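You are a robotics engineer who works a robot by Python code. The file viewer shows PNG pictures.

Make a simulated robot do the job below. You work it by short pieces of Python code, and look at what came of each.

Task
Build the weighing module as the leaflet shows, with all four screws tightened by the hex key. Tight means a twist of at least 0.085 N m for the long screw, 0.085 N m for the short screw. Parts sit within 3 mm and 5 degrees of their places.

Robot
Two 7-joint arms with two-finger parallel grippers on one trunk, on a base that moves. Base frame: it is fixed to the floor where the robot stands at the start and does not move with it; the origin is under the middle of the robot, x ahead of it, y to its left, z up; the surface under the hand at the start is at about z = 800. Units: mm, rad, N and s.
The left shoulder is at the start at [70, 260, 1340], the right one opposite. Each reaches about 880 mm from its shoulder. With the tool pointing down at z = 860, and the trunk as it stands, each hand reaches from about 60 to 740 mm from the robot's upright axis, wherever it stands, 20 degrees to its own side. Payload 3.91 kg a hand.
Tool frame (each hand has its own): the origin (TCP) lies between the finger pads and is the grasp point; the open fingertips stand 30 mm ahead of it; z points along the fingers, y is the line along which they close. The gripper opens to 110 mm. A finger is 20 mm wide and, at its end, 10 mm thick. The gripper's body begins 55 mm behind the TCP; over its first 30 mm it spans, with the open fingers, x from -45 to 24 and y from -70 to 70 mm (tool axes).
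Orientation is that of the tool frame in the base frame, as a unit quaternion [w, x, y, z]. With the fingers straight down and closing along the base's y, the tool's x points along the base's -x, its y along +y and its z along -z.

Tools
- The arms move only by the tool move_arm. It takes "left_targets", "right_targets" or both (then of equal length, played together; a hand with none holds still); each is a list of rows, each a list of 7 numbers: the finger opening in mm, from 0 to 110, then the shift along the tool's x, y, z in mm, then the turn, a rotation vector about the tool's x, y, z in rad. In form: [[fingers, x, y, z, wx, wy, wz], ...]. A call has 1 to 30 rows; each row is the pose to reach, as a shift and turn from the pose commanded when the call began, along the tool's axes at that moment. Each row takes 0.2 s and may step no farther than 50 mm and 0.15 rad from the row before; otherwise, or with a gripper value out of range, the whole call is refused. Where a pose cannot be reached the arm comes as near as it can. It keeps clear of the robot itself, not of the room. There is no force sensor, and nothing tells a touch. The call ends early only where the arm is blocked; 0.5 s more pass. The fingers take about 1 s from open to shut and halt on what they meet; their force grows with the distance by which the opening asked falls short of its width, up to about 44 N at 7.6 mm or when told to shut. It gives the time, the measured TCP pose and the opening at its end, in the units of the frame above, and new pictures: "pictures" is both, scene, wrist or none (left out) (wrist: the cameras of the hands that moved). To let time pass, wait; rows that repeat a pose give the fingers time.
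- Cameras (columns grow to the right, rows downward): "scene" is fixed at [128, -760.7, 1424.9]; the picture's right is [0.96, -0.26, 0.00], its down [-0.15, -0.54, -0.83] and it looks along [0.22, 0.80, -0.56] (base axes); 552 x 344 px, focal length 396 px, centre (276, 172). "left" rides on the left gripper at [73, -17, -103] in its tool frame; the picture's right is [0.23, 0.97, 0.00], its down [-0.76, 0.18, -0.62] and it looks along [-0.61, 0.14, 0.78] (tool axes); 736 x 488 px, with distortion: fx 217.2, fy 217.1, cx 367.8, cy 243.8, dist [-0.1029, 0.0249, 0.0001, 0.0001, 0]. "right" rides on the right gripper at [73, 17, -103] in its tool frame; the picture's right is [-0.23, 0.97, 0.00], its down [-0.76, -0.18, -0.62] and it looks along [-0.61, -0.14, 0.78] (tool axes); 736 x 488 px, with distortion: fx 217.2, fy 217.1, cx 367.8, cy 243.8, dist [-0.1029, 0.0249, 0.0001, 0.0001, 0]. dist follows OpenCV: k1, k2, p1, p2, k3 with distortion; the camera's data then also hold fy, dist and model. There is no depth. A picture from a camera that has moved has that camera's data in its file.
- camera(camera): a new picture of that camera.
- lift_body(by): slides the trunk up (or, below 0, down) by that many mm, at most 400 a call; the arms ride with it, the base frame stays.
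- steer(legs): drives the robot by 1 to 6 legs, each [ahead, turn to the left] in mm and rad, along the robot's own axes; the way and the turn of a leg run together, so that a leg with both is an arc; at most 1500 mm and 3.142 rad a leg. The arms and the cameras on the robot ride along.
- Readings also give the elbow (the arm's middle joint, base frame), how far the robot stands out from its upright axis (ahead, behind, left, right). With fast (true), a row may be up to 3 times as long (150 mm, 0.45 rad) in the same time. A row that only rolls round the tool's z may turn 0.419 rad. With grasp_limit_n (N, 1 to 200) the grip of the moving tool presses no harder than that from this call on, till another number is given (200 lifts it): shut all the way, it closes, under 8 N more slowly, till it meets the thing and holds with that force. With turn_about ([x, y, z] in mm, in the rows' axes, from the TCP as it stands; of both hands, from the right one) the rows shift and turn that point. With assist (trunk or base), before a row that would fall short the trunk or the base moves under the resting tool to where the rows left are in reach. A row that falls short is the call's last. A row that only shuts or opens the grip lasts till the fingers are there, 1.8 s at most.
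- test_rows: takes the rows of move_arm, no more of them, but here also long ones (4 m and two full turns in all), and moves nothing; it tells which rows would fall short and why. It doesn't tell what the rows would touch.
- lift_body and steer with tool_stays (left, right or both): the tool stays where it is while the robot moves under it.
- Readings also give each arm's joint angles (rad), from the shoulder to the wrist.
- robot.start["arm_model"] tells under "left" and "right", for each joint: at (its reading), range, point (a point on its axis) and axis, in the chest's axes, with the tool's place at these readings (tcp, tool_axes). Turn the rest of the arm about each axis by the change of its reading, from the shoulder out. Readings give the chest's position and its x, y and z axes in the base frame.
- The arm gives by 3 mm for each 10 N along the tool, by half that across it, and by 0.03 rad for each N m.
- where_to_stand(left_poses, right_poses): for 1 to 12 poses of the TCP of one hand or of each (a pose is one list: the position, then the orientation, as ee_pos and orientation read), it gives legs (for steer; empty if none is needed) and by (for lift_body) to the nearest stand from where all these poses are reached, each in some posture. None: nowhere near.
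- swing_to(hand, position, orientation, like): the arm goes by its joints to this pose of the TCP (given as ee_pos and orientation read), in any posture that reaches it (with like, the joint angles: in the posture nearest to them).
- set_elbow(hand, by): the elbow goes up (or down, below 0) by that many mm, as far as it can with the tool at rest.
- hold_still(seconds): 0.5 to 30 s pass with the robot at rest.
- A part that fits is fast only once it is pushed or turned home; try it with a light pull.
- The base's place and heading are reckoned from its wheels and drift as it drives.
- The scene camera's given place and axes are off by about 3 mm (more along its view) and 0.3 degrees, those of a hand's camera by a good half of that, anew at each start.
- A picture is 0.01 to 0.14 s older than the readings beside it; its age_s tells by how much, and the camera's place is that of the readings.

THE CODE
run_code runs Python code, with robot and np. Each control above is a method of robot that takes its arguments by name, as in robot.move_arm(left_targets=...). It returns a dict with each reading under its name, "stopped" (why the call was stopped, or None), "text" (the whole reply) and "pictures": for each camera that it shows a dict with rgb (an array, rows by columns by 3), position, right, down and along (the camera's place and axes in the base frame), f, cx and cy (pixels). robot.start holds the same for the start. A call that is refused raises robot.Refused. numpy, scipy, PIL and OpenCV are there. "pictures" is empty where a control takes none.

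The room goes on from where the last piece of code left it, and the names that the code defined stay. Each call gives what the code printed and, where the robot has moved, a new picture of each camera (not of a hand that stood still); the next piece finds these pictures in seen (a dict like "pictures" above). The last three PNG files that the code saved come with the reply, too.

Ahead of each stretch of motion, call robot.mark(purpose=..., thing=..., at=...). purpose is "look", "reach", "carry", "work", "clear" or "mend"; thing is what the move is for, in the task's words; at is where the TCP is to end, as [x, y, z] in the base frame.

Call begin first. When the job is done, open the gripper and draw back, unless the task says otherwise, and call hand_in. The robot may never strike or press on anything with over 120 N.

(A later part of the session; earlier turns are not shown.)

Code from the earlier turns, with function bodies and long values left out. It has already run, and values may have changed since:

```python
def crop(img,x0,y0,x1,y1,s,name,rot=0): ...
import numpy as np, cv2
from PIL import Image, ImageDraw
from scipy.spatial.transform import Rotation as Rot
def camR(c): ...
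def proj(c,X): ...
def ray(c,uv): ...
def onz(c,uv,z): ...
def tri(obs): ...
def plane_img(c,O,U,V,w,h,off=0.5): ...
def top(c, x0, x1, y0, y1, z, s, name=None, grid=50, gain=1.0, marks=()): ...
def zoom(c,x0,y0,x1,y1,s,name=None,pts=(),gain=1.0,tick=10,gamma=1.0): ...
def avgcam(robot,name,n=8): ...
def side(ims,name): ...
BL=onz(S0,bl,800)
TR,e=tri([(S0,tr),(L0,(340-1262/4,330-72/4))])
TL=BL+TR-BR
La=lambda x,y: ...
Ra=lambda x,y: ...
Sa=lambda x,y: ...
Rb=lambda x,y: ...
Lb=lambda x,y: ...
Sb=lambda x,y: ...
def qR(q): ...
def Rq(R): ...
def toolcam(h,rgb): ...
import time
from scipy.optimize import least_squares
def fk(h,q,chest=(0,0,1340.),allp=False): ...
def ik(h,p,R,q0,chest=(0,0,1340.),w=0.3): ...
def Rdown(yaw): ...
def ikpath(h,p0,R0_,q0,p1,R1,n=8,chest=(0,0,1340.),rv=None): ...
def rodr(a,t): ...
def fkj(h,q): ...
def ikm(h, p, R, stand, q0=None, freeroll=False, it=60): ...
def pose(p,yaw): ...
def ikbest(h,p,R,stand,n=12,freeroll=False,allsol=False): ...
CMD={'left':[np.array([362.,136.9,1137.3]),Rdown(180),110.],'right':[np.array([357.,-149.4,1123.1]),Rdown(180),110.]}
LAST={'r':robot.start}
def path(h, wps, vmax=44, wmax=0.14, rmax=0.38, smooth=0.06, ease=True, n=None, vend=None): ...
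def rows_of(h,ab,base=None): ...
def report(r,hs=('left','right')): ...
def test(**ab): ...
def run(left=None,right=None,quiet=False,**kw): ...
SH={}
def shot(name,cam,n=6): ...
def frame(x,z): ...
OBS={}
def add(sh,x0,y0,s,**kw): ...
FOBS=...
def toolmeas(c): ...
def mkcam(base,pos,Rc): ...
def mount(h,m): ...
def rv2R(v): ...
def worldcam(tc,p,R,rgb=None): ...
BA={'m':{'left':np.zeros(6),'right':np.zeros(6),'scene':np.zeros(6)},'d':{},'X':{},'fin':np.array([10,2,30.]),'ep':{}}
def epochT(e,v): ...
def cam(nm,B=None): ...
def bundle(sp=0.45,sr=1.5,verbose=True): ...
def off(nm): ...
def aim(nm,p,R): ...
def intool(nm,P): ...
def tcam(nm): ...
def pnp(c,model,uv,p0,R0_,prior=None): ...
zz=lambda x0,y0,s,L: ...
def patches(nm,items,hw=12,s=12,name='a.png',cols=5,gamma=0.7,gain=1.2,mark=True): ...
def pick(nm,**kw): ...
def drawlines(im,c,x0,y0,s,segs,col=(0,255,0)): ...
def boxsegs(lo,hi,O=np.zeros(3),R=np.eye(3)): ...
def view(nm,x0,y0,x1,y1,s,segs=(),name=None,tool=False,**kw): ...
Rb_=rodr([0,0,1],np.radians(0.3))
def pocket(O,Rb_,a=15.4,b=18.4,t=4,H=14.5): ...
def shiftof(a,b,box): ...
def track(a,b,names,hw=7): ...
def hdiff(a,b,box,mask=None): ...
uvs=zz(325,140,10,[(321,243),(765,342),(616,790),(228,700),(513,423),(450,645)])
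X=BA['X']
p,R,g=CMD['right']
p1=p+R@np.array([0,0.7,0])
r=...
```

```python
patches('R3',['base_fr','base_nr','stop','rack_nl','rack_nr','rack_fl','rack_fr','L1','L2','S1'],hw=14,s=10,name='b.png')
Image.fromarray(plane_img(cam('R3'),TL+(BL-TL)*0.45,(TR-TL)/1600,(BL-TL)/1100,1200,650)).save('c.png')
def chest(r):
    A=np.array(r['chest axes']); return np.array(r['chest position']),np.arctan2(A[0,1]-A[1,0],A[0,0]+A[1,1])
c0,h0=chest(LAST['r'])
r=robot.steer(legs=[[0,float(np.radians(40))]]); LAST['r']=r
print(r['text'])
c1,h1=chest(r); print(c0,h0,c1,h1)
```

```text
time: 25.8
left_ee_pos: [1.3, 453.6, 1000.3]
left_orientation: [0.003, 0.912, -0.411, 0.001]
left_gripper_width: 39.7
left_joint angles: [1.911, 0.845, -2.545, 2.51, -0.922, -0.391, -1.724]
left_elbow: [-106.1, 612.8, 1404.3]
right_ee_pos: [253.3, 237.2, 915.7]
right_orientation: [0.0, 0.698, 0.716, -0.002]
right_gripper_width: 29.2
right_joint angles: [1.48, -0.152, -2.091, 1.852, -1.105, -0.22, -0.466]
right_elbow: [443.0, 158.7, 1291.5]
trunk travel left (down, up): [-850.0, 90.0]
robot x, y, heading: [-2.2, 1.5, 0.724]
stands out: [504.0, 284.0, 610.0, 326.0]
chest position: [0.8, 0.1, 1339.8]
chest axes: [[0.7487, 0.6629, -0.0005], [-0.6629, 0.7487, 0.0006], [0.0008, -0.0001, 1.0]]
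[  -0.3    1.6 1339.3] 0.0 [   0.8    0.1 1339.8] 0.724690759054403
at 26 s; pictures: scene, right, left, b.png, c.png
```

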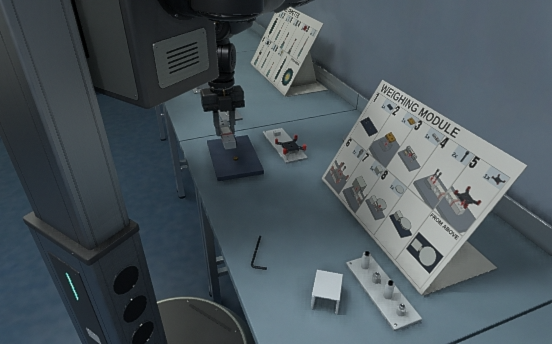

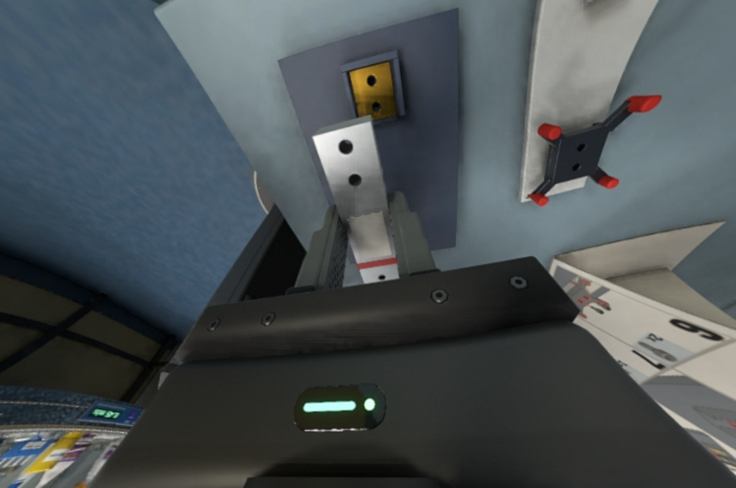

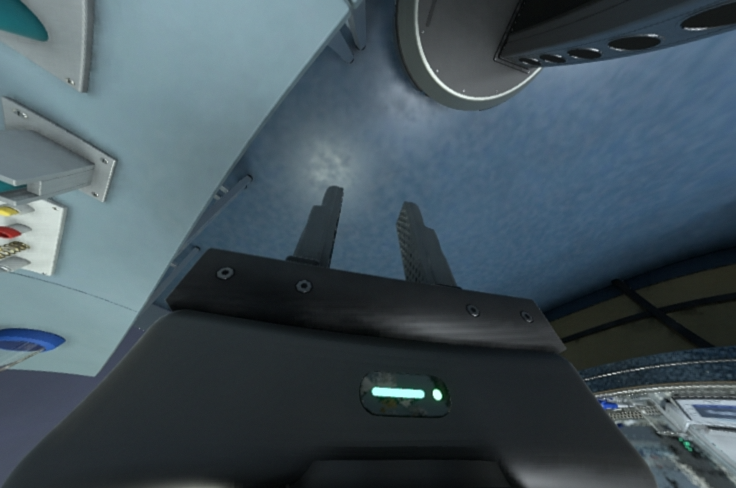

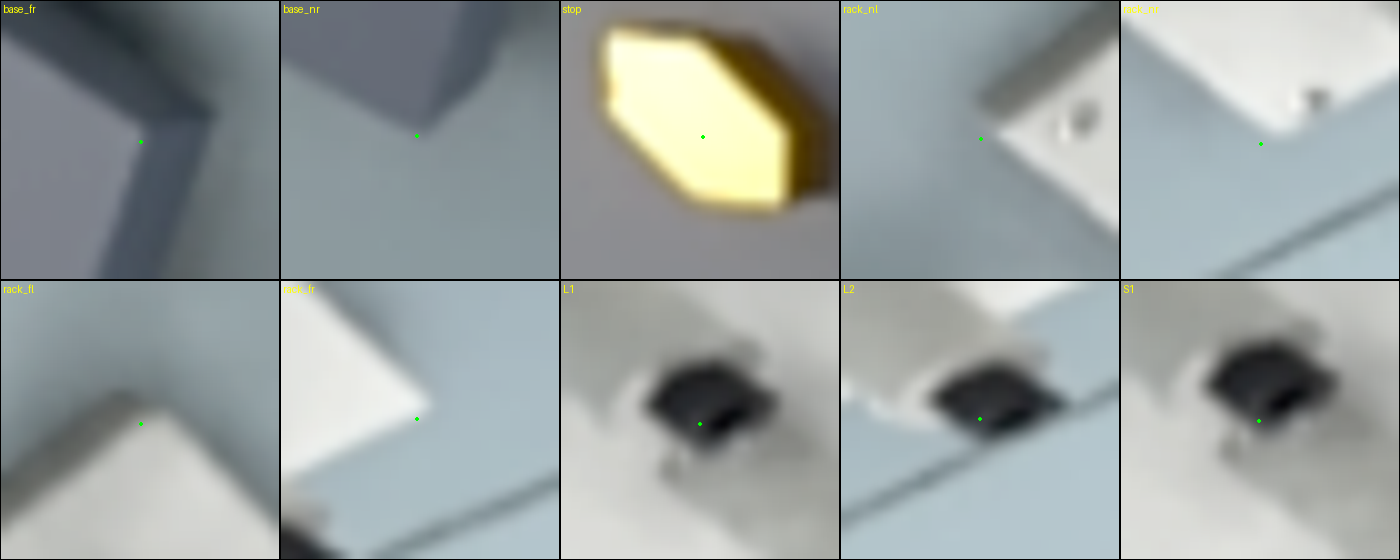

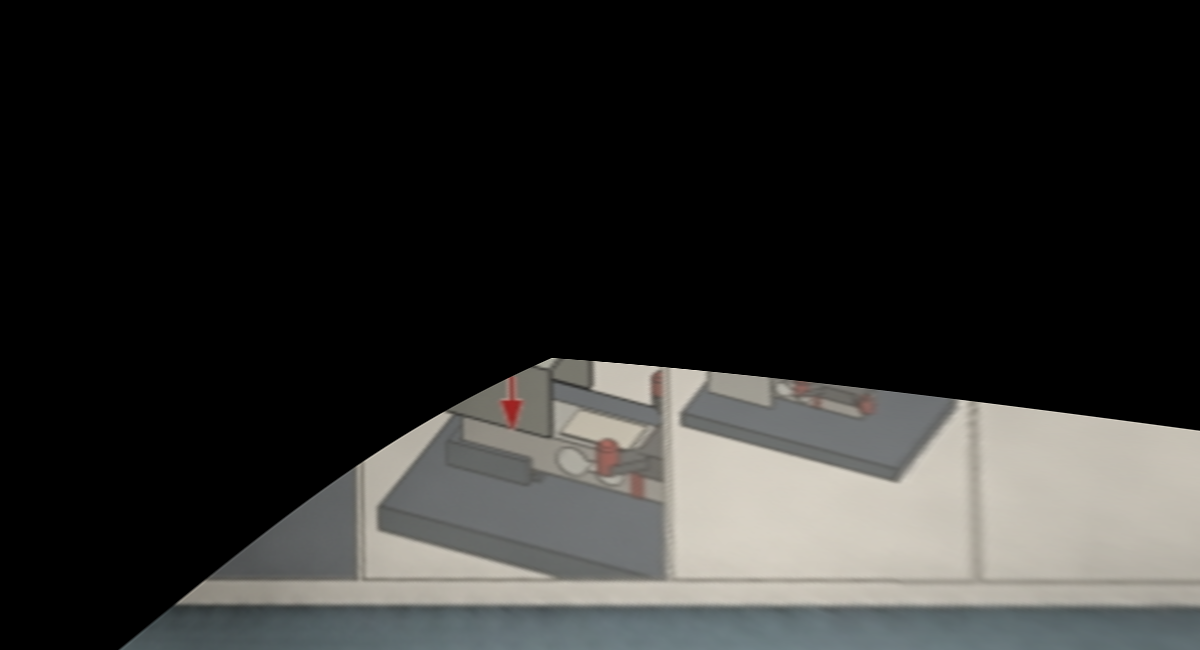

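```python
pick('R3',base_fr=(145,124),base_nr=(420,139),stop=(696,118),rack_nl=(996,132),rack_nr=(1283,140),rack_fl=(158,406),rack_fr=(435,403))
Rz=rodr([0,0,1],h1-h0)
for h in CMD: CMD[h]=[Rz@CMD[h][0],Rz@CMD[h][1],CMD[h][2]]
report(LAST['r'])
EP=1
_shot=shot
def shot(name,cam_,n=6):
    c=_shot(name,cam_,n)
    if cam_!='scene': c['ep']=EP
    return c
shot('R4','right')
X=BA['X']
c=cam('L10'); X['spc_h1']=onz(c,uvs[4],823.6); X['spc_h2']=onz(c,uvs[5],823.6); OBS[('L10','spc_h1')]=uvs[4]; OBS[('L10','spc_h2')]=uvs[5]
patches('R4',['base_fl','base_nl','base_fr','spc_h1','spc_h2','plate_nr','pad_fl','pad_nl','pad_nr','pad_fr','spi_h1','spi_h2','pk_fr','pk_inl','pk_fl'],hw=14,s=10,name='b.png')
patches('L11',['spc_h1','spc_h2'],hw=14,s=10,name='c.png')
view('R4',500,80,680,220,7,(),'a.png',gamma=0.6,gain=1.2)
```

```text
left t=25.8 pos [   1.3  453.6 1000.3] dev [2.08 0.17 0.3 ] rot(mrad) [-6.3  0.6 -0.7] grip 39.7 q [ 1.91  0.84 -2.54  2.51 -0.92 -0.39 -1.72] chest z 1339.8
right t=25.8 pos [253.3 237.2 915.7] dev [1.63 1.01 0.7 ] rot(mrad) [-2.9  2.8 -1.1] grip 29.2 q [ 1.48 -0.15 -2.09  1.85 -1.1  -0.22 -0.47] chest z 1339.8
at 26 s; pictures: b.png, c.png, a.png
```

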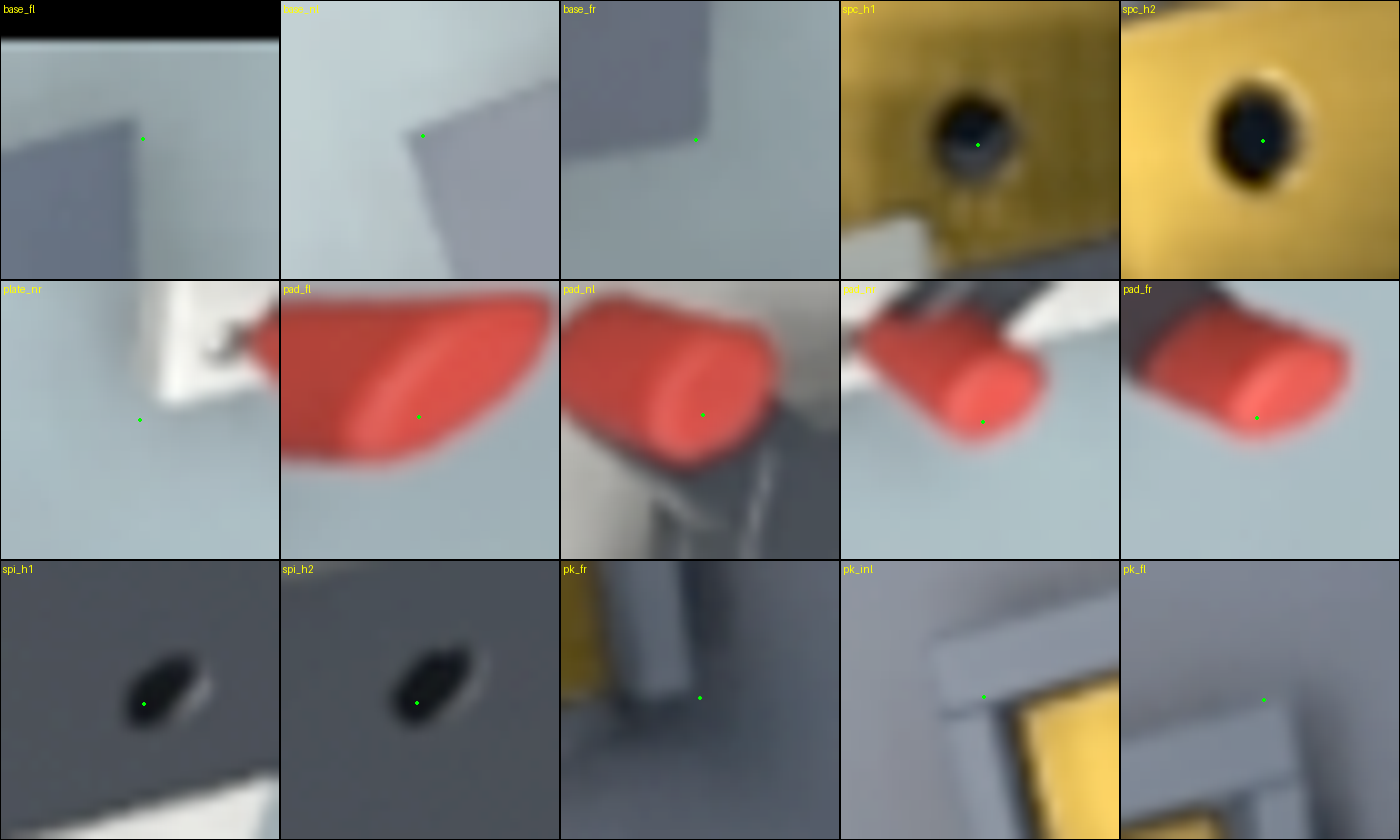

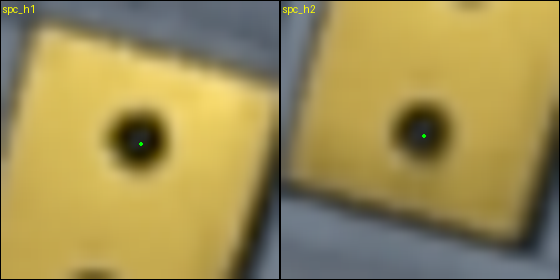

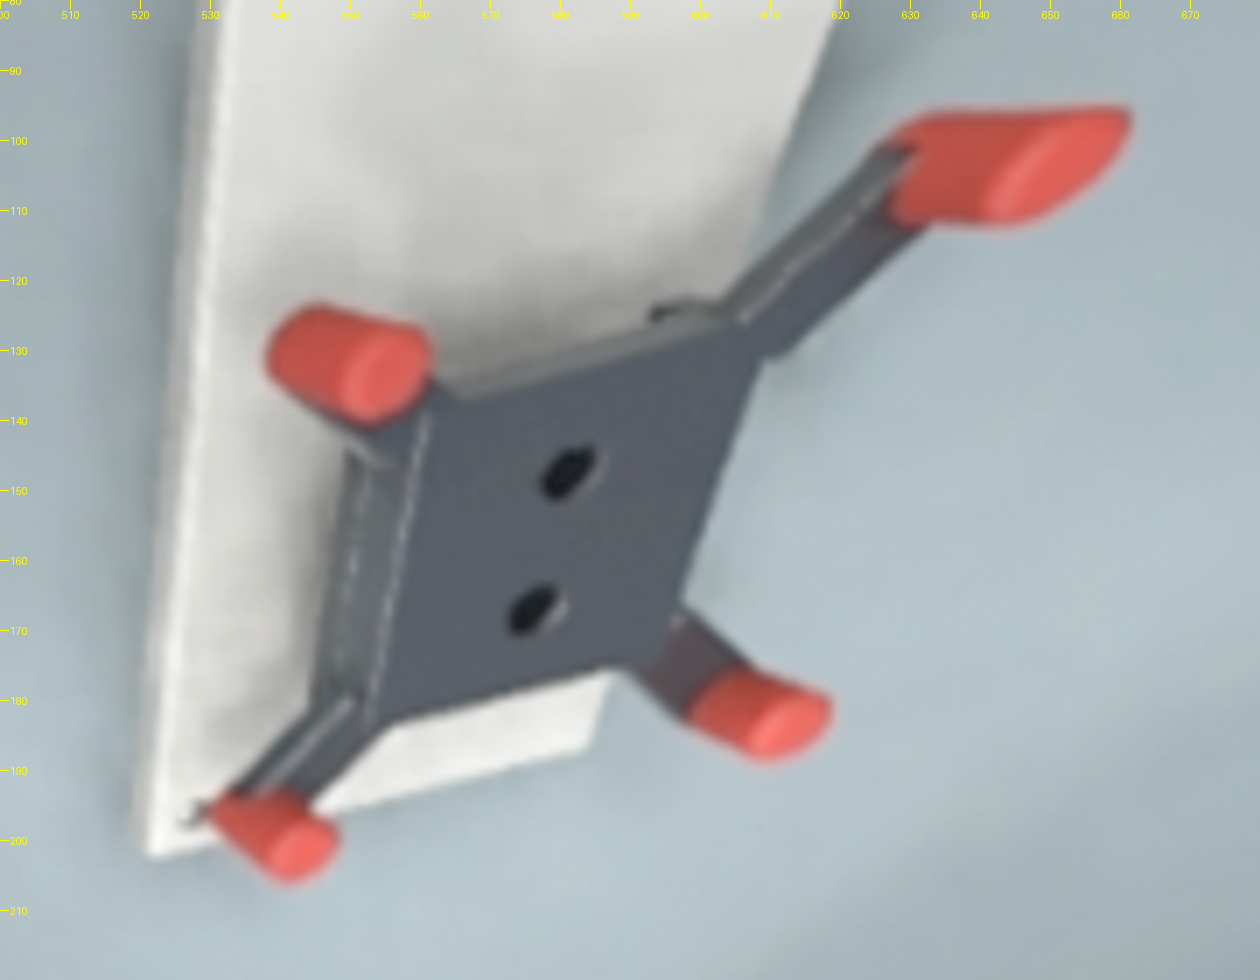

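```python
pick('R4',base_fl=(137,116),base_nl=(403,132),base_fr=(709,140),spc_h1=(972,138),spc_h2=(1256,135),plate_nr=(163,405),pad_fl=(450,380),pad_nl=(715,395),pad_nr=(993,395),pad_fr=(1290,385),spi_h1=(165,693),spi_h2=(435,686),pk_fr=(693,692))
pick('L11',spc_h1=(138,140),spc_h2=(422,131))
# drop the near-duplicate pictures from the fit, for speed
for k in [k for k in OBS if k[0] in ('L6','L7','L8','L9')]: OBS.pop(k)
t0=time.time(); s=bundle(sp=0.6); X=BA['X']; print(time.time()-t0)
for k in ('spc_h1','spc_h2','pk_h1','stop','base_fl','base_nl','base_fr','base_nr','pk_fr','pk_onr','spi_h1','spi_h2','pad_fl','pad_nl','pad_nr','pad_fr'): print(k,X[k])
print(off('R4'))
view('R4',300,100,420,200,10,(),'a.png',gamma=1.0)
```

```text
L0 rms 0.21 []
L1 rms 0.26 []
L10 rms 0.13 []
L11 rms 0.25 []
L2 rms 0.27 [('pk_frb', [-0.8, 0.6])]
L4 rms 0.22 []
L5 rms 0.15 []
R0 rms 0.24 [('S1', [-0.1, 1.3])]
R1 rms 0.06 []
R3 rms 0.18 []
R4 rms 0.12 []
S0 rms 0.20 []
fingers [[-0.1, -0.2], [-0.6, -0.9], [-0.1, 0.0], [0.0, 0.2], [-0.1, 0.0], [0.1, 0.5], [0.2, 0.4], [0.2, 0.1], [-0.1, -0.8], [-0.2, -1.2], [-0.2, -0.2], [0.1, 0.1], [-0.0, 0.0], [0.4, -0.1], [0.0, 0.5], [-0.7, 0.4], [0.9, 0.9]]
{'left': array([-1.85, -1.68,  1.34,  1.51, -1.17,  0.66]), 'right': array([-0.36,  0.57,  3.13,  2.18,  2.93, -0.66]), 'scene': array([ 2.86,  1.45, -1.58,  0.35,  0.97,  0.93])} [ 9.61  0.97 29.89] {1: array([-1.46,  1.87, -7.79])}
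3.845383644104004
spc_h1 [271.64 291.59 823.56]
spc_h2 [271.64 309.51 823.81]
pk_h1 [271.73 291.31 817.5 ]
stop [272.42 203.4  823.79]
base_fl [336.33 338.61 817.65]
base_nl [206.87 337.93 817.46]
base_fr [337.92 129.25 817.61]
base_nr [208.21 128.31 817.91]
pk_fr [292.09 282.55 832.24]
pk_onr [252.24 282.56 831.88]
spi_h1 [443.66 213.63 829.65]
spi_h2 [441.61 231.42 829.77]
pad_fl [470.73 257.48 838.19]
pad_nl [407.61 250.49 838.7 ]
pad_nr [414.56 187.55 838.07]
pad_fr [477.97 194.43 837.49]
(array([1.77, 1.21, 1.29]), array([-0.  ,  0.  , -0.01]))
at 26 s; pictures: a.png
```

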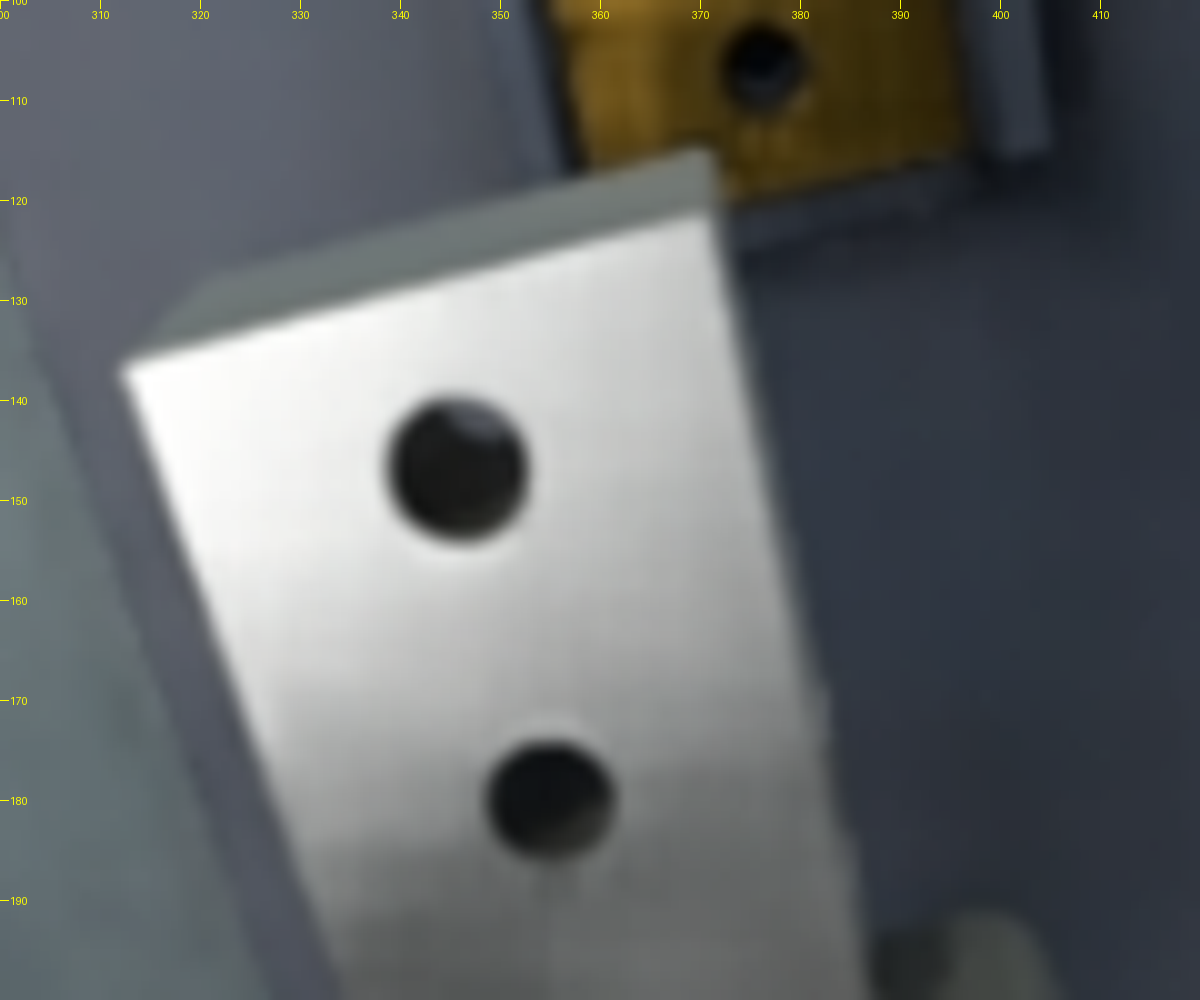

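```python
Re,te=epochT(1,BA['ep'][1]); EPT=[Re,te]
for h in CMD: CMD[h]=[Re@CMD[h][0]+te,Re@CMD[h][1],CMD[h][2]]
SH['R4']['cmd']=list(CMD['right'])
def report(r,hs=('left','right')):
    for h in hs:
        p=EPT[0]@np.array(r[h+'_ee_pos'])+EPT[1]; R=EPT[0]@qR(r[h+'_orientation'])
        print(h,'t=%.1f'%r['time'],'pos',p,'dev',p-CMD[h][0],'rot(mrad)',(1000*Rot.from_matrix(R@CMD[h][1].T).as_rotvec()).round(1),'grip',r[h+'_gripper_width'],'q',np.array(r[h+'_joint angles']),'chest z',r['chest position'][2])
    if r['stopped']: print('STOPPED',r['stopped'],r['text'])
lcm=[(0,-15,0),(0,15,0),(-9,0,0),(-27,0,0),(-106,0,0),(0,-15,22),(0,15,22)]
d2,_=shiftof('R1','R4',(372,268,394,281))
uv=zz(300,100,10,[(118,368),(718,211),(458,470),(551,801)])+[tuple(np.array(OBS[('R1','lc_h2')])+d2)]+zz(300,100,10,[(212,275),(712,143)])
olc=pnp(tcam('R4'),lcm,uv,[56,0,14.6],np.eye(3),prior=lambda x:[(x[2]-14.9)/0.5,x[3]/0.01,x[4]/0.01]); print(olc[0],np.degrees(olc[2]),olc[3].round(1).tolist(),olc[4][:3])
print(off('R4')[0],off('R4')[1]*1000,off('R1')[1]*1000)
byaw=np.degrees(np.arctan2(*((X['base_fl']+X['base_nl']-X['base_fr']-X['base_nr'])[[1,0]]))); print(byaw)
Rt=Rdown(byaw)@olc[1].T
mid=olc[0]+olc[1]@np.array([-18,0,22])
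HB=np.array([271.7,300.5,823.7])
pt=HB-Rt@mid; print(pt)
dp=np.array([1.2,0.9,0.5])
a=path('right',[(pt-dp+[-2,-2,32],Rt,0),(pt-dp+[0,0,12.5],Rt,0)],vmax=14,rmax=0.13)
r=run(right=a); shot('R5','right')
patches('R5',['base_fl','base_nl','base_fr','plate_nr','pad_nr','pad_fr','spi_h1','spi_h2','pk_inl','pk_fl'],hw=14,s=10,name='b.png')
view('R5',295,90,415,200,10,pocket(np.array([271.9,300.6,817.6]),Rb_,a=15.8),'a.png',gamma=0.7)
```

```text
[56.12  0.05 14.16] [-0.84  0.06  0.13] [[0.2, -0.5], [-0.4, -0.1], [0.3, 0.1], [0.1, -0.1], [0.0, -0.3], [-0.5, 0.4], [0.3, 0.4]] [0.08 0.09 0.31]
[1.4  1.31 1.29] [-1.88  3.1  -2.99] [2.86 1.4  1.9 ]
90.40211290847425
[272.25 262.4  859.91]
right t=27.2 pos [274.09 263.93 871.8 ] dev [ 3.04  2.43 -0.11] rot(mrad) [ 4.   2.4 -3. ] grip 29.2 q [ 1.4  -0.14 -2.14  1.64 -1.02 -0.2  -0.66] chest z 1338.8
at 27 s; pictures: scene, right, b.png, a.png
```

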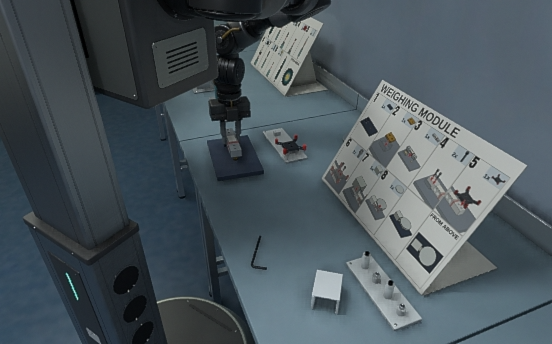

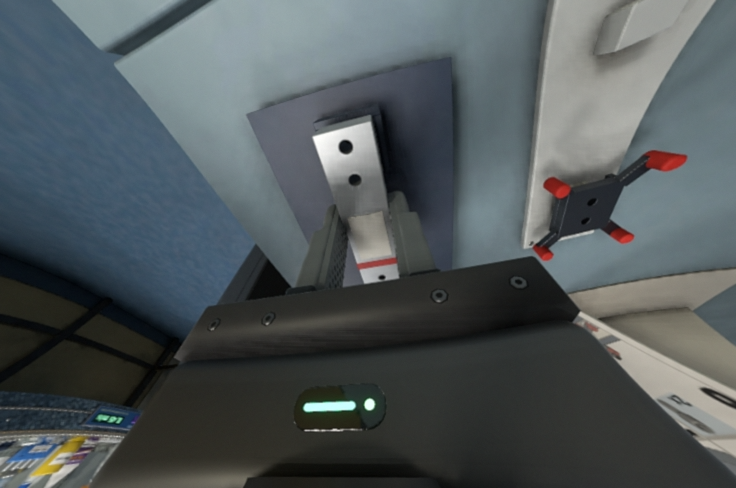

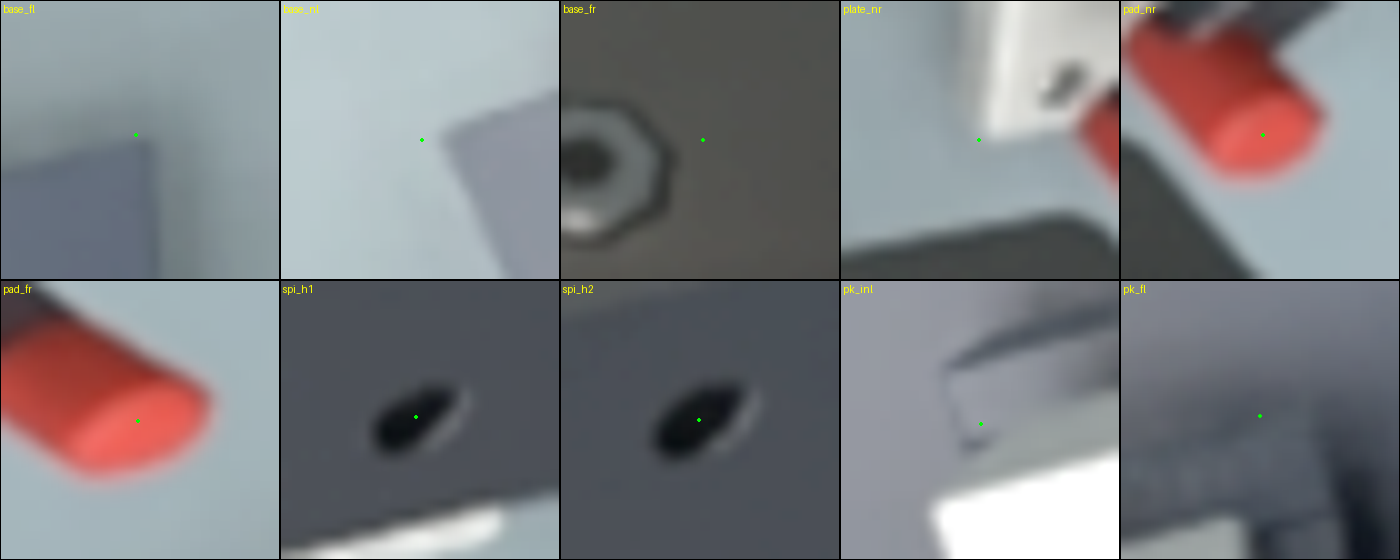

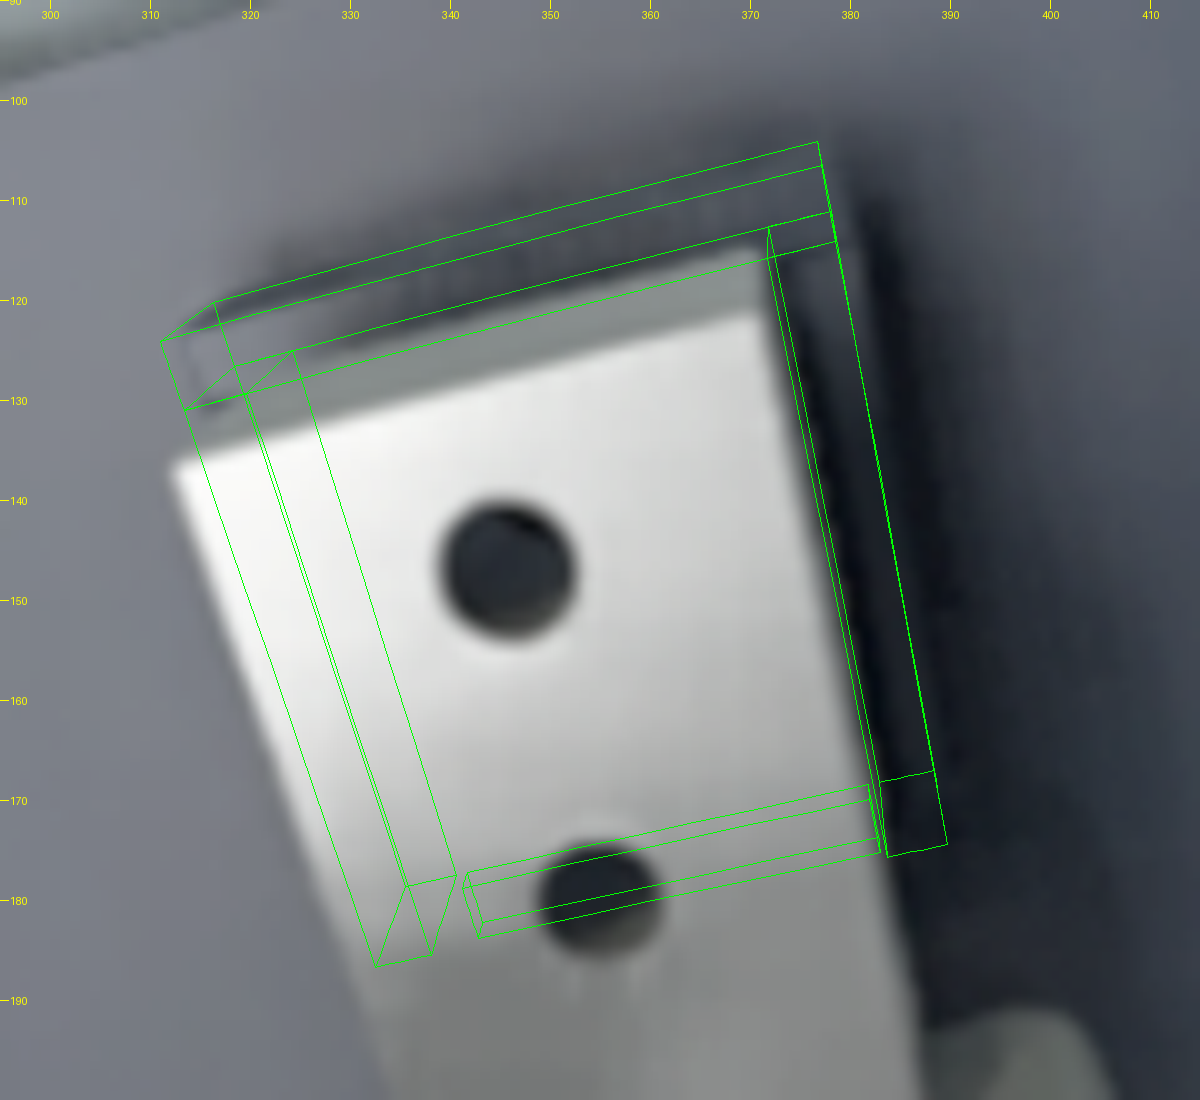

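```python
pick('R5',base_fl=(153,139),base_nl=(440,134),plate_nr=(988,142),pad_nr=(1268,134),pad_fr=(1405-1265,425),spi_h1=(420,422),spi_h2=(703,422))
s=bundle(sp=0.6); X=BA['X']
olc=pnp(tcam('R4'),lcm,uv,[56,0,14.6],np.eye(3),prior=lambda x:[(x[2]-14.7)/0.5,x[3]/0.003,x[4]/0.01]); print(olc[0],np.degrees(olc[2]))
def lcw(nm,v): c=cam(nm); return c['tp']+c['tR']@(olc[0]+olc[1]@np.array(v,float))
for v in ([0,0,22],[-9,0,22],[-27,0,22],[-115,0,22],[0,15,22],[0,-15,22]): print(v,lcw('R5',v))
print(X['spc_h1'],X['spc_h2'],X['stop'],off('R5')[0],off('R5')[1]*1000)
```

```text
L0 rms 0.21 []
L1 rms 0.26 []
L10 rms 0.13 []
L11 rms 0.26 []
L2 rms 0.27 [('pk_frb', [-0.8, 0.6])]
L4 rms 0.22 []
L5 rms 0.15 []
R0 rms 0.24 [('S1', [-0.1, 1.3])]
R1 rms 0.06 []
R3 rms 0.18 []
R4 rms 0.10 []
R5 rms 0.09 []
S0 rms 0.20 []
fingers [[-0.1, -0.2], [-0.6, -0.9], [-0.1, 0.0], [0.0, 0.2], [-0.1, 0.0], [0.1, 0.5], [0.2, 0.4], [0.2, 0.1], [-0.1, -0.8], [-0.3, -1.2], [-0.2, -0.2], [0.1, 0.1], [-0.0, 0.0], [0.4, -0.1], [0.0, 0.5], [-0.7, 0.4], [0.9, 0.8]]
{'left': array([-1.87, -1.64,  1.34,  1.72, -1.08,  0.7 ]), 'right': array([-0.35,  0.58,  3.09,  2.21,  2.94, -0.64]), 'scene': array([ 2.81,  1.45, -1.52,  0.27,  0.86,  0.95])} [ 9.6   0.97 29.88] {1: array([-1.64,  1.69, -6.68])}
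[56.14  0.15 14.07] [-0.21  0.07  0.21]
[0, 0, 22] [271.59 320.27 835.87]
[-9, 0, 22] [271.62 311.27 835.84]
[-27, 0, 22] [271.69 293.27 835.78]
[-115, 0, 22] [271.99 205.27 835.5 ]
[0, 15, 22] [286.59 320.33 835.66]
[0, -15, 22] [256.59 320.22 836.08]
[271.62 291.61 823.49] [271.62 309.54 823.75] [272.42 203.42 823.76] [ 1.34  2.54 -0.09] [ 3.    3.04 -2.18]
at 27 s; pictures: none, as the robot has not moved
```

```python
Rt=Rdown(byaw+0.1)@olc[1].T
mid=olc[0]+olc[1]@np.array([-18,0,22])
pt=np.array([271.7,300.3,823.9])-Rt@mid
dp=off('R5')[0]; print(pt-dp,CMD['right'][0])
pc=pt-dp
r=run(right=[[pc+[0,-0.3,10.5],Rt,0],[pc+[0,-0.3,7],Rt,0],[pc+[0,0,3.5],Rt,0],[pc+[0,0,1],Rt,0],[pc,Rt,0]]); shot('R6','right')
def autotrack(a,b,names,hw=7,verbose=True):
    # predicted place + ECC refinement, for near pictures
    A=cv2.cvtColor(SH[a]['rgb'],cv2.COLOR_RGB2GRAY).astype(np.float32); B=cv2.cvtColor(SH[b]['rgb'],cv2.COLOR_RGB2GRAY).astype(np.float32)
    ca,cb=cam(a),cam(b)
    for k in names:
        if (a,k) not in OBS or k not in BA['X']: continue
        P3=BA['X'][k]; ua=np.array(OBS[(a,k)]); ub=proj(cb,P3)
        # warp a into b's view over the level plane through the point
        x0,y0=int(ub[0])-hw,int(ub[1])-hw
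        if x0<3 or y0<3 or x0+2*hw>733 or y0+2*hw>485: continue
        g=[proj(ca,onz(cb,q,P3[2])) for q in ((x0,y0),(x0+2*hw,y0),(x0+2*hw,y0+2*hw),(x0,y0+2*hw))]
        Hh=cv2.getPerspectiveTransform(np.float32([(0,0),(2*hw,0),(2*hw,2*hw),(0,2*hw)])-0.5,np.float32(g)-0.5+(ua-proj(ca,P3)).astype(np.float32))
        T_=cv2.warpPerspective(A,Hh,(2*hw,2*hw),flags=cv2.INTER_CUBIC|cv2.WARP_INVERSE_MAP)
        m=cv2.matchTemplate(B[max(y0-6,0):y0+2*hw+6,max(x0-6,0):x0+2*hw+6],T_,cv2.TM_CCOEFF_NORMED); _,_,_,loc=cv2.minMaxLoc(m)
        M=np.float32([[1,0,max(x0-6,0)+loc[0]],[0,1,max(y0-6,0)+loc[1]]])
        try:
            cc,M=cv2.findTransformECC(T_,B,M,cv2.MOTION_TRANSLATION,(3,100,1e-6),None,1)
        except Exception: 
            if verbose: print(k,'fail',end='; ')
            continue
        d=np.array([M[0,2]-x0,M[1,2]-y0])
        if cc>0.9: OBS[(b,k)]=tuple(ub+d)
        if verbose: print(k,d.round(1),round(cc,3),end='; ')
    if verbose: print()
def resect(nm,sp=0.7,sr=2.0):
    L=[(BA['X'][k],uv) for (s_,k),uv in OBS.items() if s_==nm and k in BA['X']]
    P3=np.array([l[0] for l in L]); U=np.array([l[1] for l in L])
    def f(d):
        BA['d'][nm]=d; e=proj(cam(nm),P3)-U
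        return np.r_[(e/0.3/(1+(np.linalg.norm(e,axis=1,keepdims=True)/0.7)**2)**0.25).ravel(),d/([sp]*3+[sr]*3)]
    s=least_squares(f,np.zeros(6)); BA['d'][nm]=s.x; e=proj(cam(nm),P3)-U
    print(nm,'n',len(L),'rms %.2f'%np.sqrt((e**2).mean()),'d',s.x,'off',off(nm)[0],(off(nm)[1]*1000).round(1))
autotrack('R5','R6',['base_fl','base_nl','plate_nr','pad_nr','pad_fr','spi_h1','spi_h2']); resect('R6')
for v in ([0,0,22],[-9,0,22],[-27,0,22],[-115,0,22],[0,15,22],[0,-15,22]): print(v,lcw('R6',v))
print(shiftof('R5','R6',(330,135,365,190)))
view('R6',295,90,415,200,10,(),'a.png',gamma=0.6,gain=1.2)
```

```text
[270.79 259.64 860.13] [271.05 261.5  871.91]
right t=28.7 pos [272.66 261.24 861.4 ] dev [1.87 1.6  1.27] rot(mrad) [-0.1  0.6 -6. ] grip 29.2 q [ 1.38 -0.16 -2.16  1.62 -1.02 -0.22 -0.65] chest z 1338.8
base_fl [ 0.5 -0.6] 0.988; base_nl [-1.1 -0.2] 0.995; plate_nr [ 1.2 -0.8] 0.832; pad_nr [1.2 0.6] 0.996; pad_fr [2.  0.5] 0.996; spi_h1 [1.6 0.4] 0.981; spi_h2 [1.7 0.1] 0.991; 
R6 n 6 rms 0.12 d [-0.01 -0.24 -1.    0.45  0.53 -0.98] off [1.01 1.27 0.71] [ 0.4  0.9 -7.1]
[0, 0, 22] [271.57 317.04 824.72]
[-9, 0, 22] [271.59 308.04 824.71]
[-27, 0, 22] [271.62 290.04 824.7 ]
[-115, 0, 22] [271.76 202.04 824.67]
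[0, 15, 22] [286.57 317.07 824.7 ]
[0, -15, 22] [256.57 317.02 824.73]
(array([0.03, 0.01], dtype=float32), 0.9990761888374432)
at 29 s; pictures: scene, right, a.png
```

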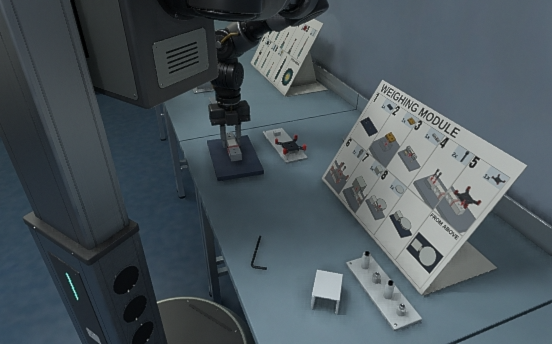

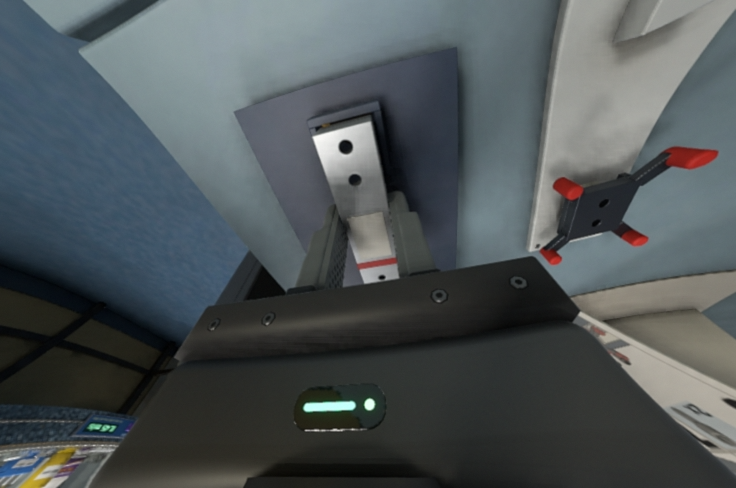

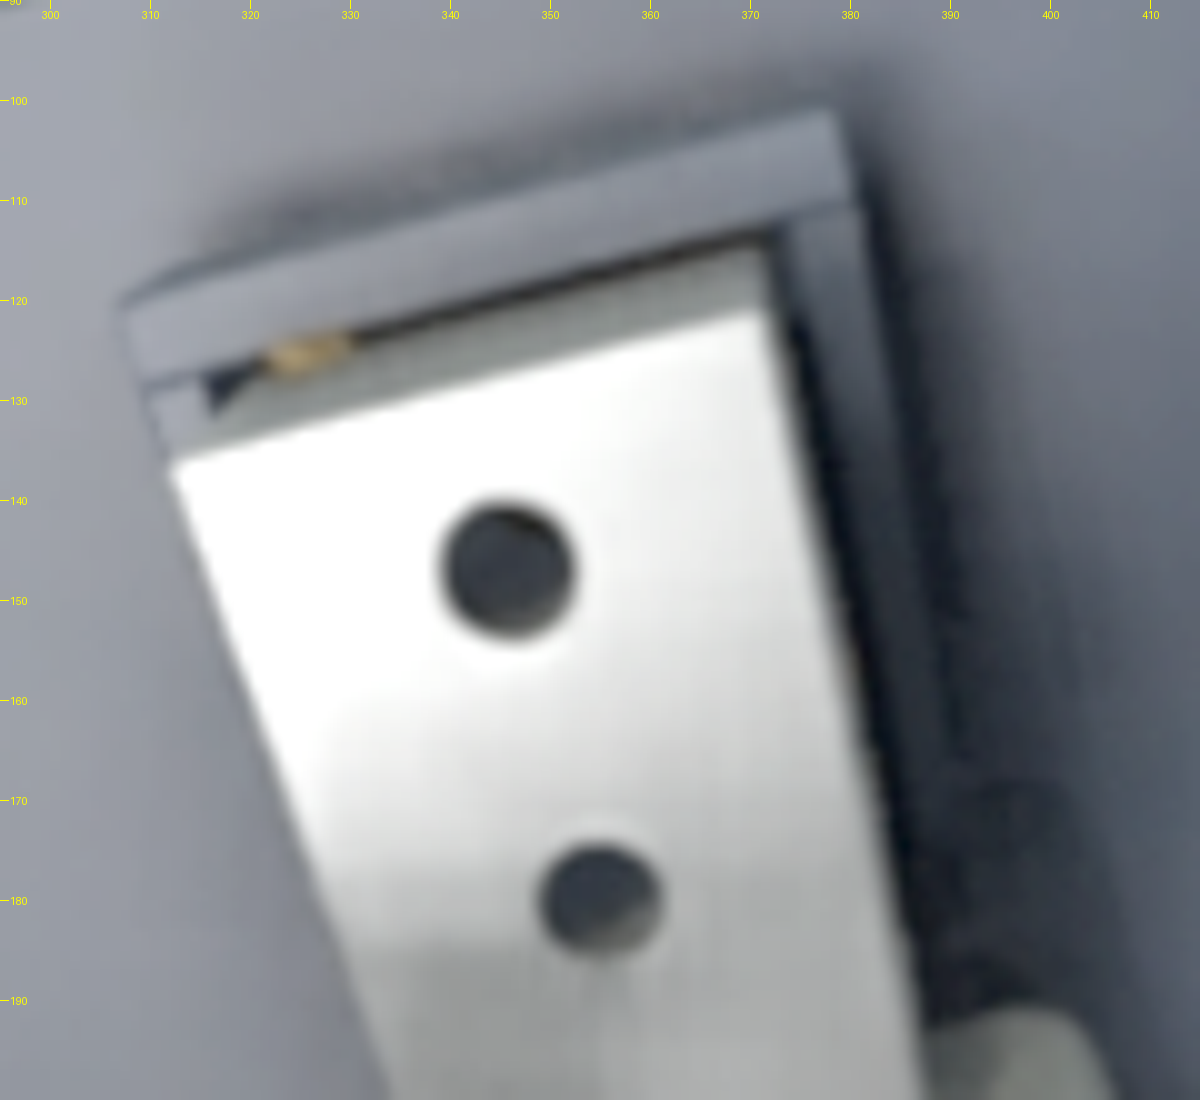

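```python
p,R,g=CMD['right']
r=run(right=[[p+[0,1.4,-0.4],R,0],[p+[0,1.4,-1.3],R,0]]); shot('R7','right')
autotrack('R6','R7',['base_fl','base_nl','pad_nr','pad_fr','spi_h1','spi_h2']); resect('R7')
for v in ([0,0,22],[-9,0,22],[-27,0,22],[-115,0,22],[0,15,22],[0,-15,22]): print(v,lcw('R7',v))
print(shiftof('R5','R7',(330,135,365,190)))
view('R7',295,90,415,200,10,(),'a.png',gamma=0.6,gain=1.2)
```

```text
right t=29.6 pos [271.97 262.44 860.5 ] dev [1.18 1.41 1.67] rot(mrad) [-0.1  0.6 -6. ] grip 29.2 q [ 1.38 -0.16 -2.16  1.61 -1.02 -0.21 -0.66] chest z 1338.8
base_fl [-0.5 -1. ] 0.99; base_nl [-1.  -0.3] 0.996; pad_nr [ 0.5 -0.2] 0.997; pad_fr [ 0.8 -0.3] 0.996; spi_h1 [ 0.7 -0.3] 0.99; spi_h2 [ 0.5 -0.5] 0.989; 
R7 n 6 rms 0.07 d [ 0.22 -0.39 -0.32  0.39  0.19 -1.42] off [1.06 1.55 1.55] [ 0.1  1.6 -7.2]
[0, 0, 22] [271.61 318.72 824.24]
[-9, 0, 22] [271.62 309.72 824.24]
[-27, 0, 22] [271.65 291.72 824.24]
[-115, 0, 22] [271.79 203.72 824.24]
[0, 15, 22] [286.61 318.74 824.22]
[0, -15, 22] [256.61 318.69 824.27]
(array([ 0.02, -0.03], dtype=float32), 0.9992593172984084)
at 30 s; pictures: scene, a.png
```

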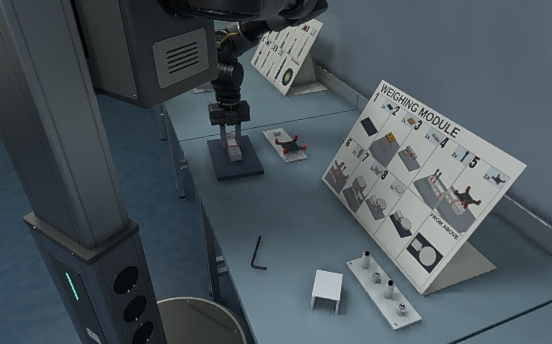

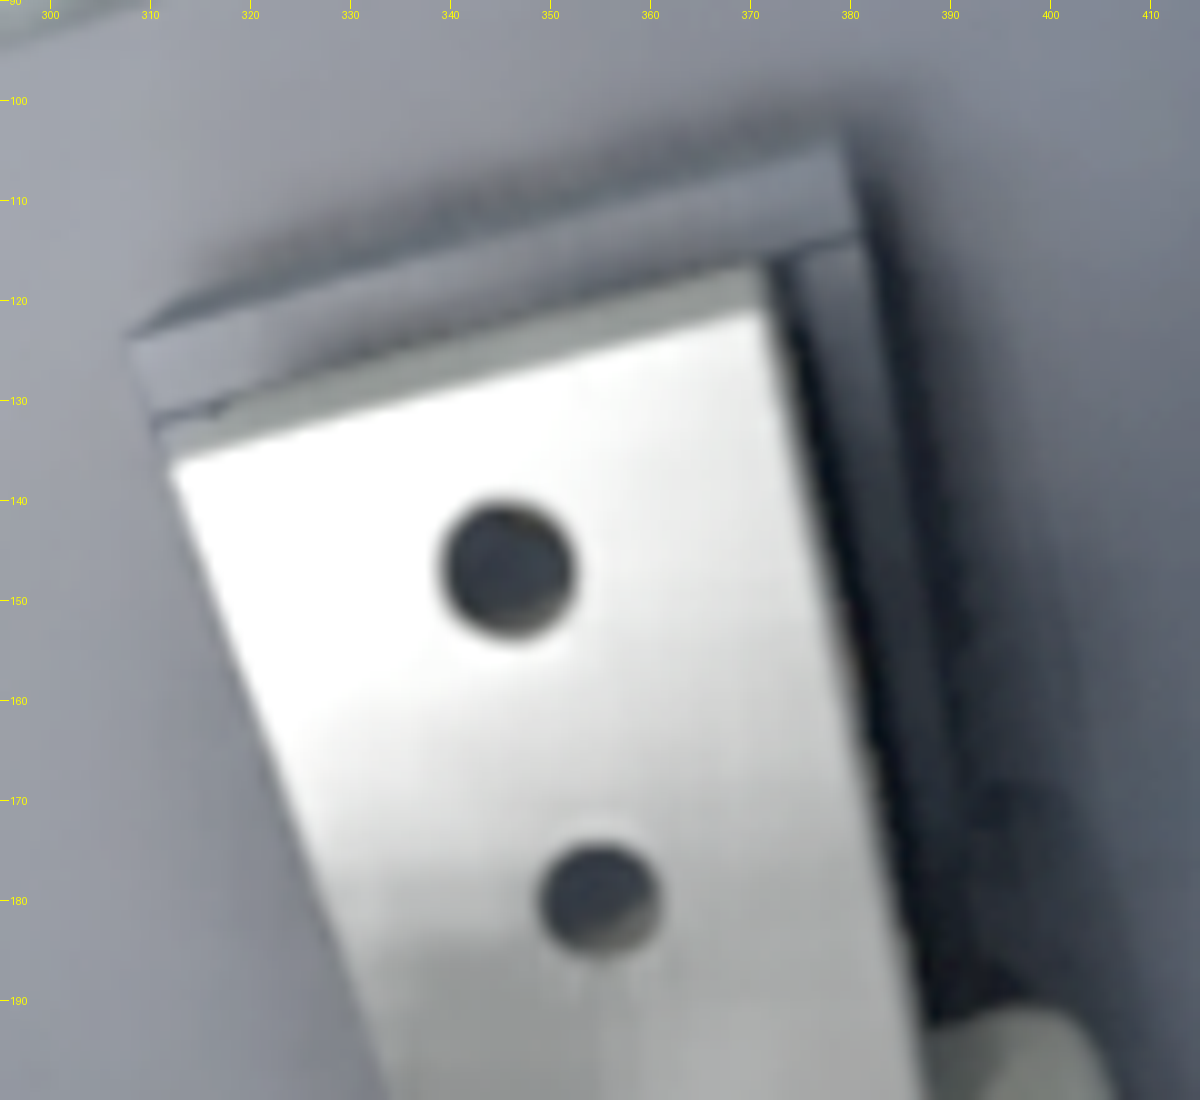

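```python
p,R,g=CMD['right']
robot.mark(purpose='clear',thing='load cell',at=[272,262,915])
r=run(right=[[p+[0,0,0.6],R,0],[p+[0,0,0.6],R,44]]); shot('R8','right')
print(shiftof('R7','R8',(330,135,365,190)),shiftof('R7','R8',(440,35,470,65)))
X=BA['X']; print([X[k] for k in ('L1','L2','S1','S2','rack_nl','rack_fl','rack_nr','rack_fr')])
pL=X['L1']+[-1,-1,30-3+22]
robot.mark(purpose='reach',thing='long screw',at=[float(x) for x in X['L1']+[0,0,27]])
a=path('right',[(p+[0,0,45],R,44),([300,190,945],R,36),(pL+[-30,70,45],Rdown(90),26),(pL,Rdown(90),26)],vmax=42,rmax=0.14)
print(len(a),test(right=a)['text'])
r=run(right=a); shot('R9','right')
patches('R9',['rack_nl','rack_fl','rack_nr','rack_fr','cov_nl','cov_fl','cov_fr','cov_nr','L1','L2'],hw=14,s=10,name='b.png')
view('R9',310,130,430,270,9,(),'a.png',gamma=0.7,gain=1.1)
```

```text
right t=30.5 pos [271.18 263.75 861.  ] dev [0.39 2.71 1.57] rot(mrad) [-1.5 -0.9 -6. ] grip 44.3 q [ 1.38 -0.16 -2.15  1.61 -1.02 -0.21 -0.66] chest z 1338.8
(array([2.6 , 0.35], dtype=float32), 0.991437216579911) (array([0.64, 1.72], dtype=float32), 0.9972672780235133)
[array([ 456.21, -258.78,  845.15]), array([ 464.86, -338.63,  844.55]), array([ 460.65, -298.28,  825.49]), array([ 469.17, -377.67,  825.59]), array([ 423.88, -238.16,  804.9 ]), array([ 483.19, -231.24,  804.78]), array([ 442.68, -406.08,  806.21]), array([ 501.24, -399.41,  805.91])]
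17 right hand would fall short: row 10, 11, 12, 13, 14 (row 10: joint 3, 4 at its end (1 is at the shoulder); short by 29.0 mm and 0.0 rad; another posture of the arm reaches the last pose; with assist the robot looks for a place from which the rows are in reach)
!! time: 33.2
left_ee_pos: [0.8, 454.0, 1000.1]
left_orientation: [0.003, 0.912, -0.411, 0.001]
left_gripper_width: 39.7
left_joint angles: [1.908, 0.845, -2.545, 2.508, -0.922, -0.394, -1.726]
left_elbow: [-107.6, 614.5, 1403.9]
right_ee_pos: [375.3, -25.5, 941.7]
right_orientation: [-0.001, 0.703, 0.711, -0.003]
right_gripper_width: 30.2
right_joint angles: [1.625, 0.469, -2.557, 2.506, -0.824, -0.674, -0.698]
right_elbow: [588.7, -35.7, 1333.0]
right hand out of reach, approached as far as the arm can: row 10 (row 10: joint 3, 4 at its end (1 is at the shoulder); short by 20.0 mm and 0.0 rad)
right joints allow a turn about the tool's z of: [3.665, -2.269]
trunk travel left (down, up): [-850.0, 90.0]
robot x, y, heading: [-2.2, 1.5, 0.724]
stands out: [497.0, 284.0, 611.0, 494.0]
chest position: [-0.2, -0.2, 1341.7]
chest axes: [[0.7492, 0.6623, -0.0001], [-0.6623, 0.7492, -0.0003], [-0.0001, 0.0003, 1.0]]
right t=33.2 pos [373.63 -26.56 941.7 ] dev [-81.58 233.22  47.55] rot(mrad) [-2.8  5.7  3.5] grip 30.2 q [ 1.62  0.47 -2.56  2.51 -0.82 -0.67 -0.7 ] chest z 1341.7
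at 33 s; pictures: scene, right, b.png, a.png
```

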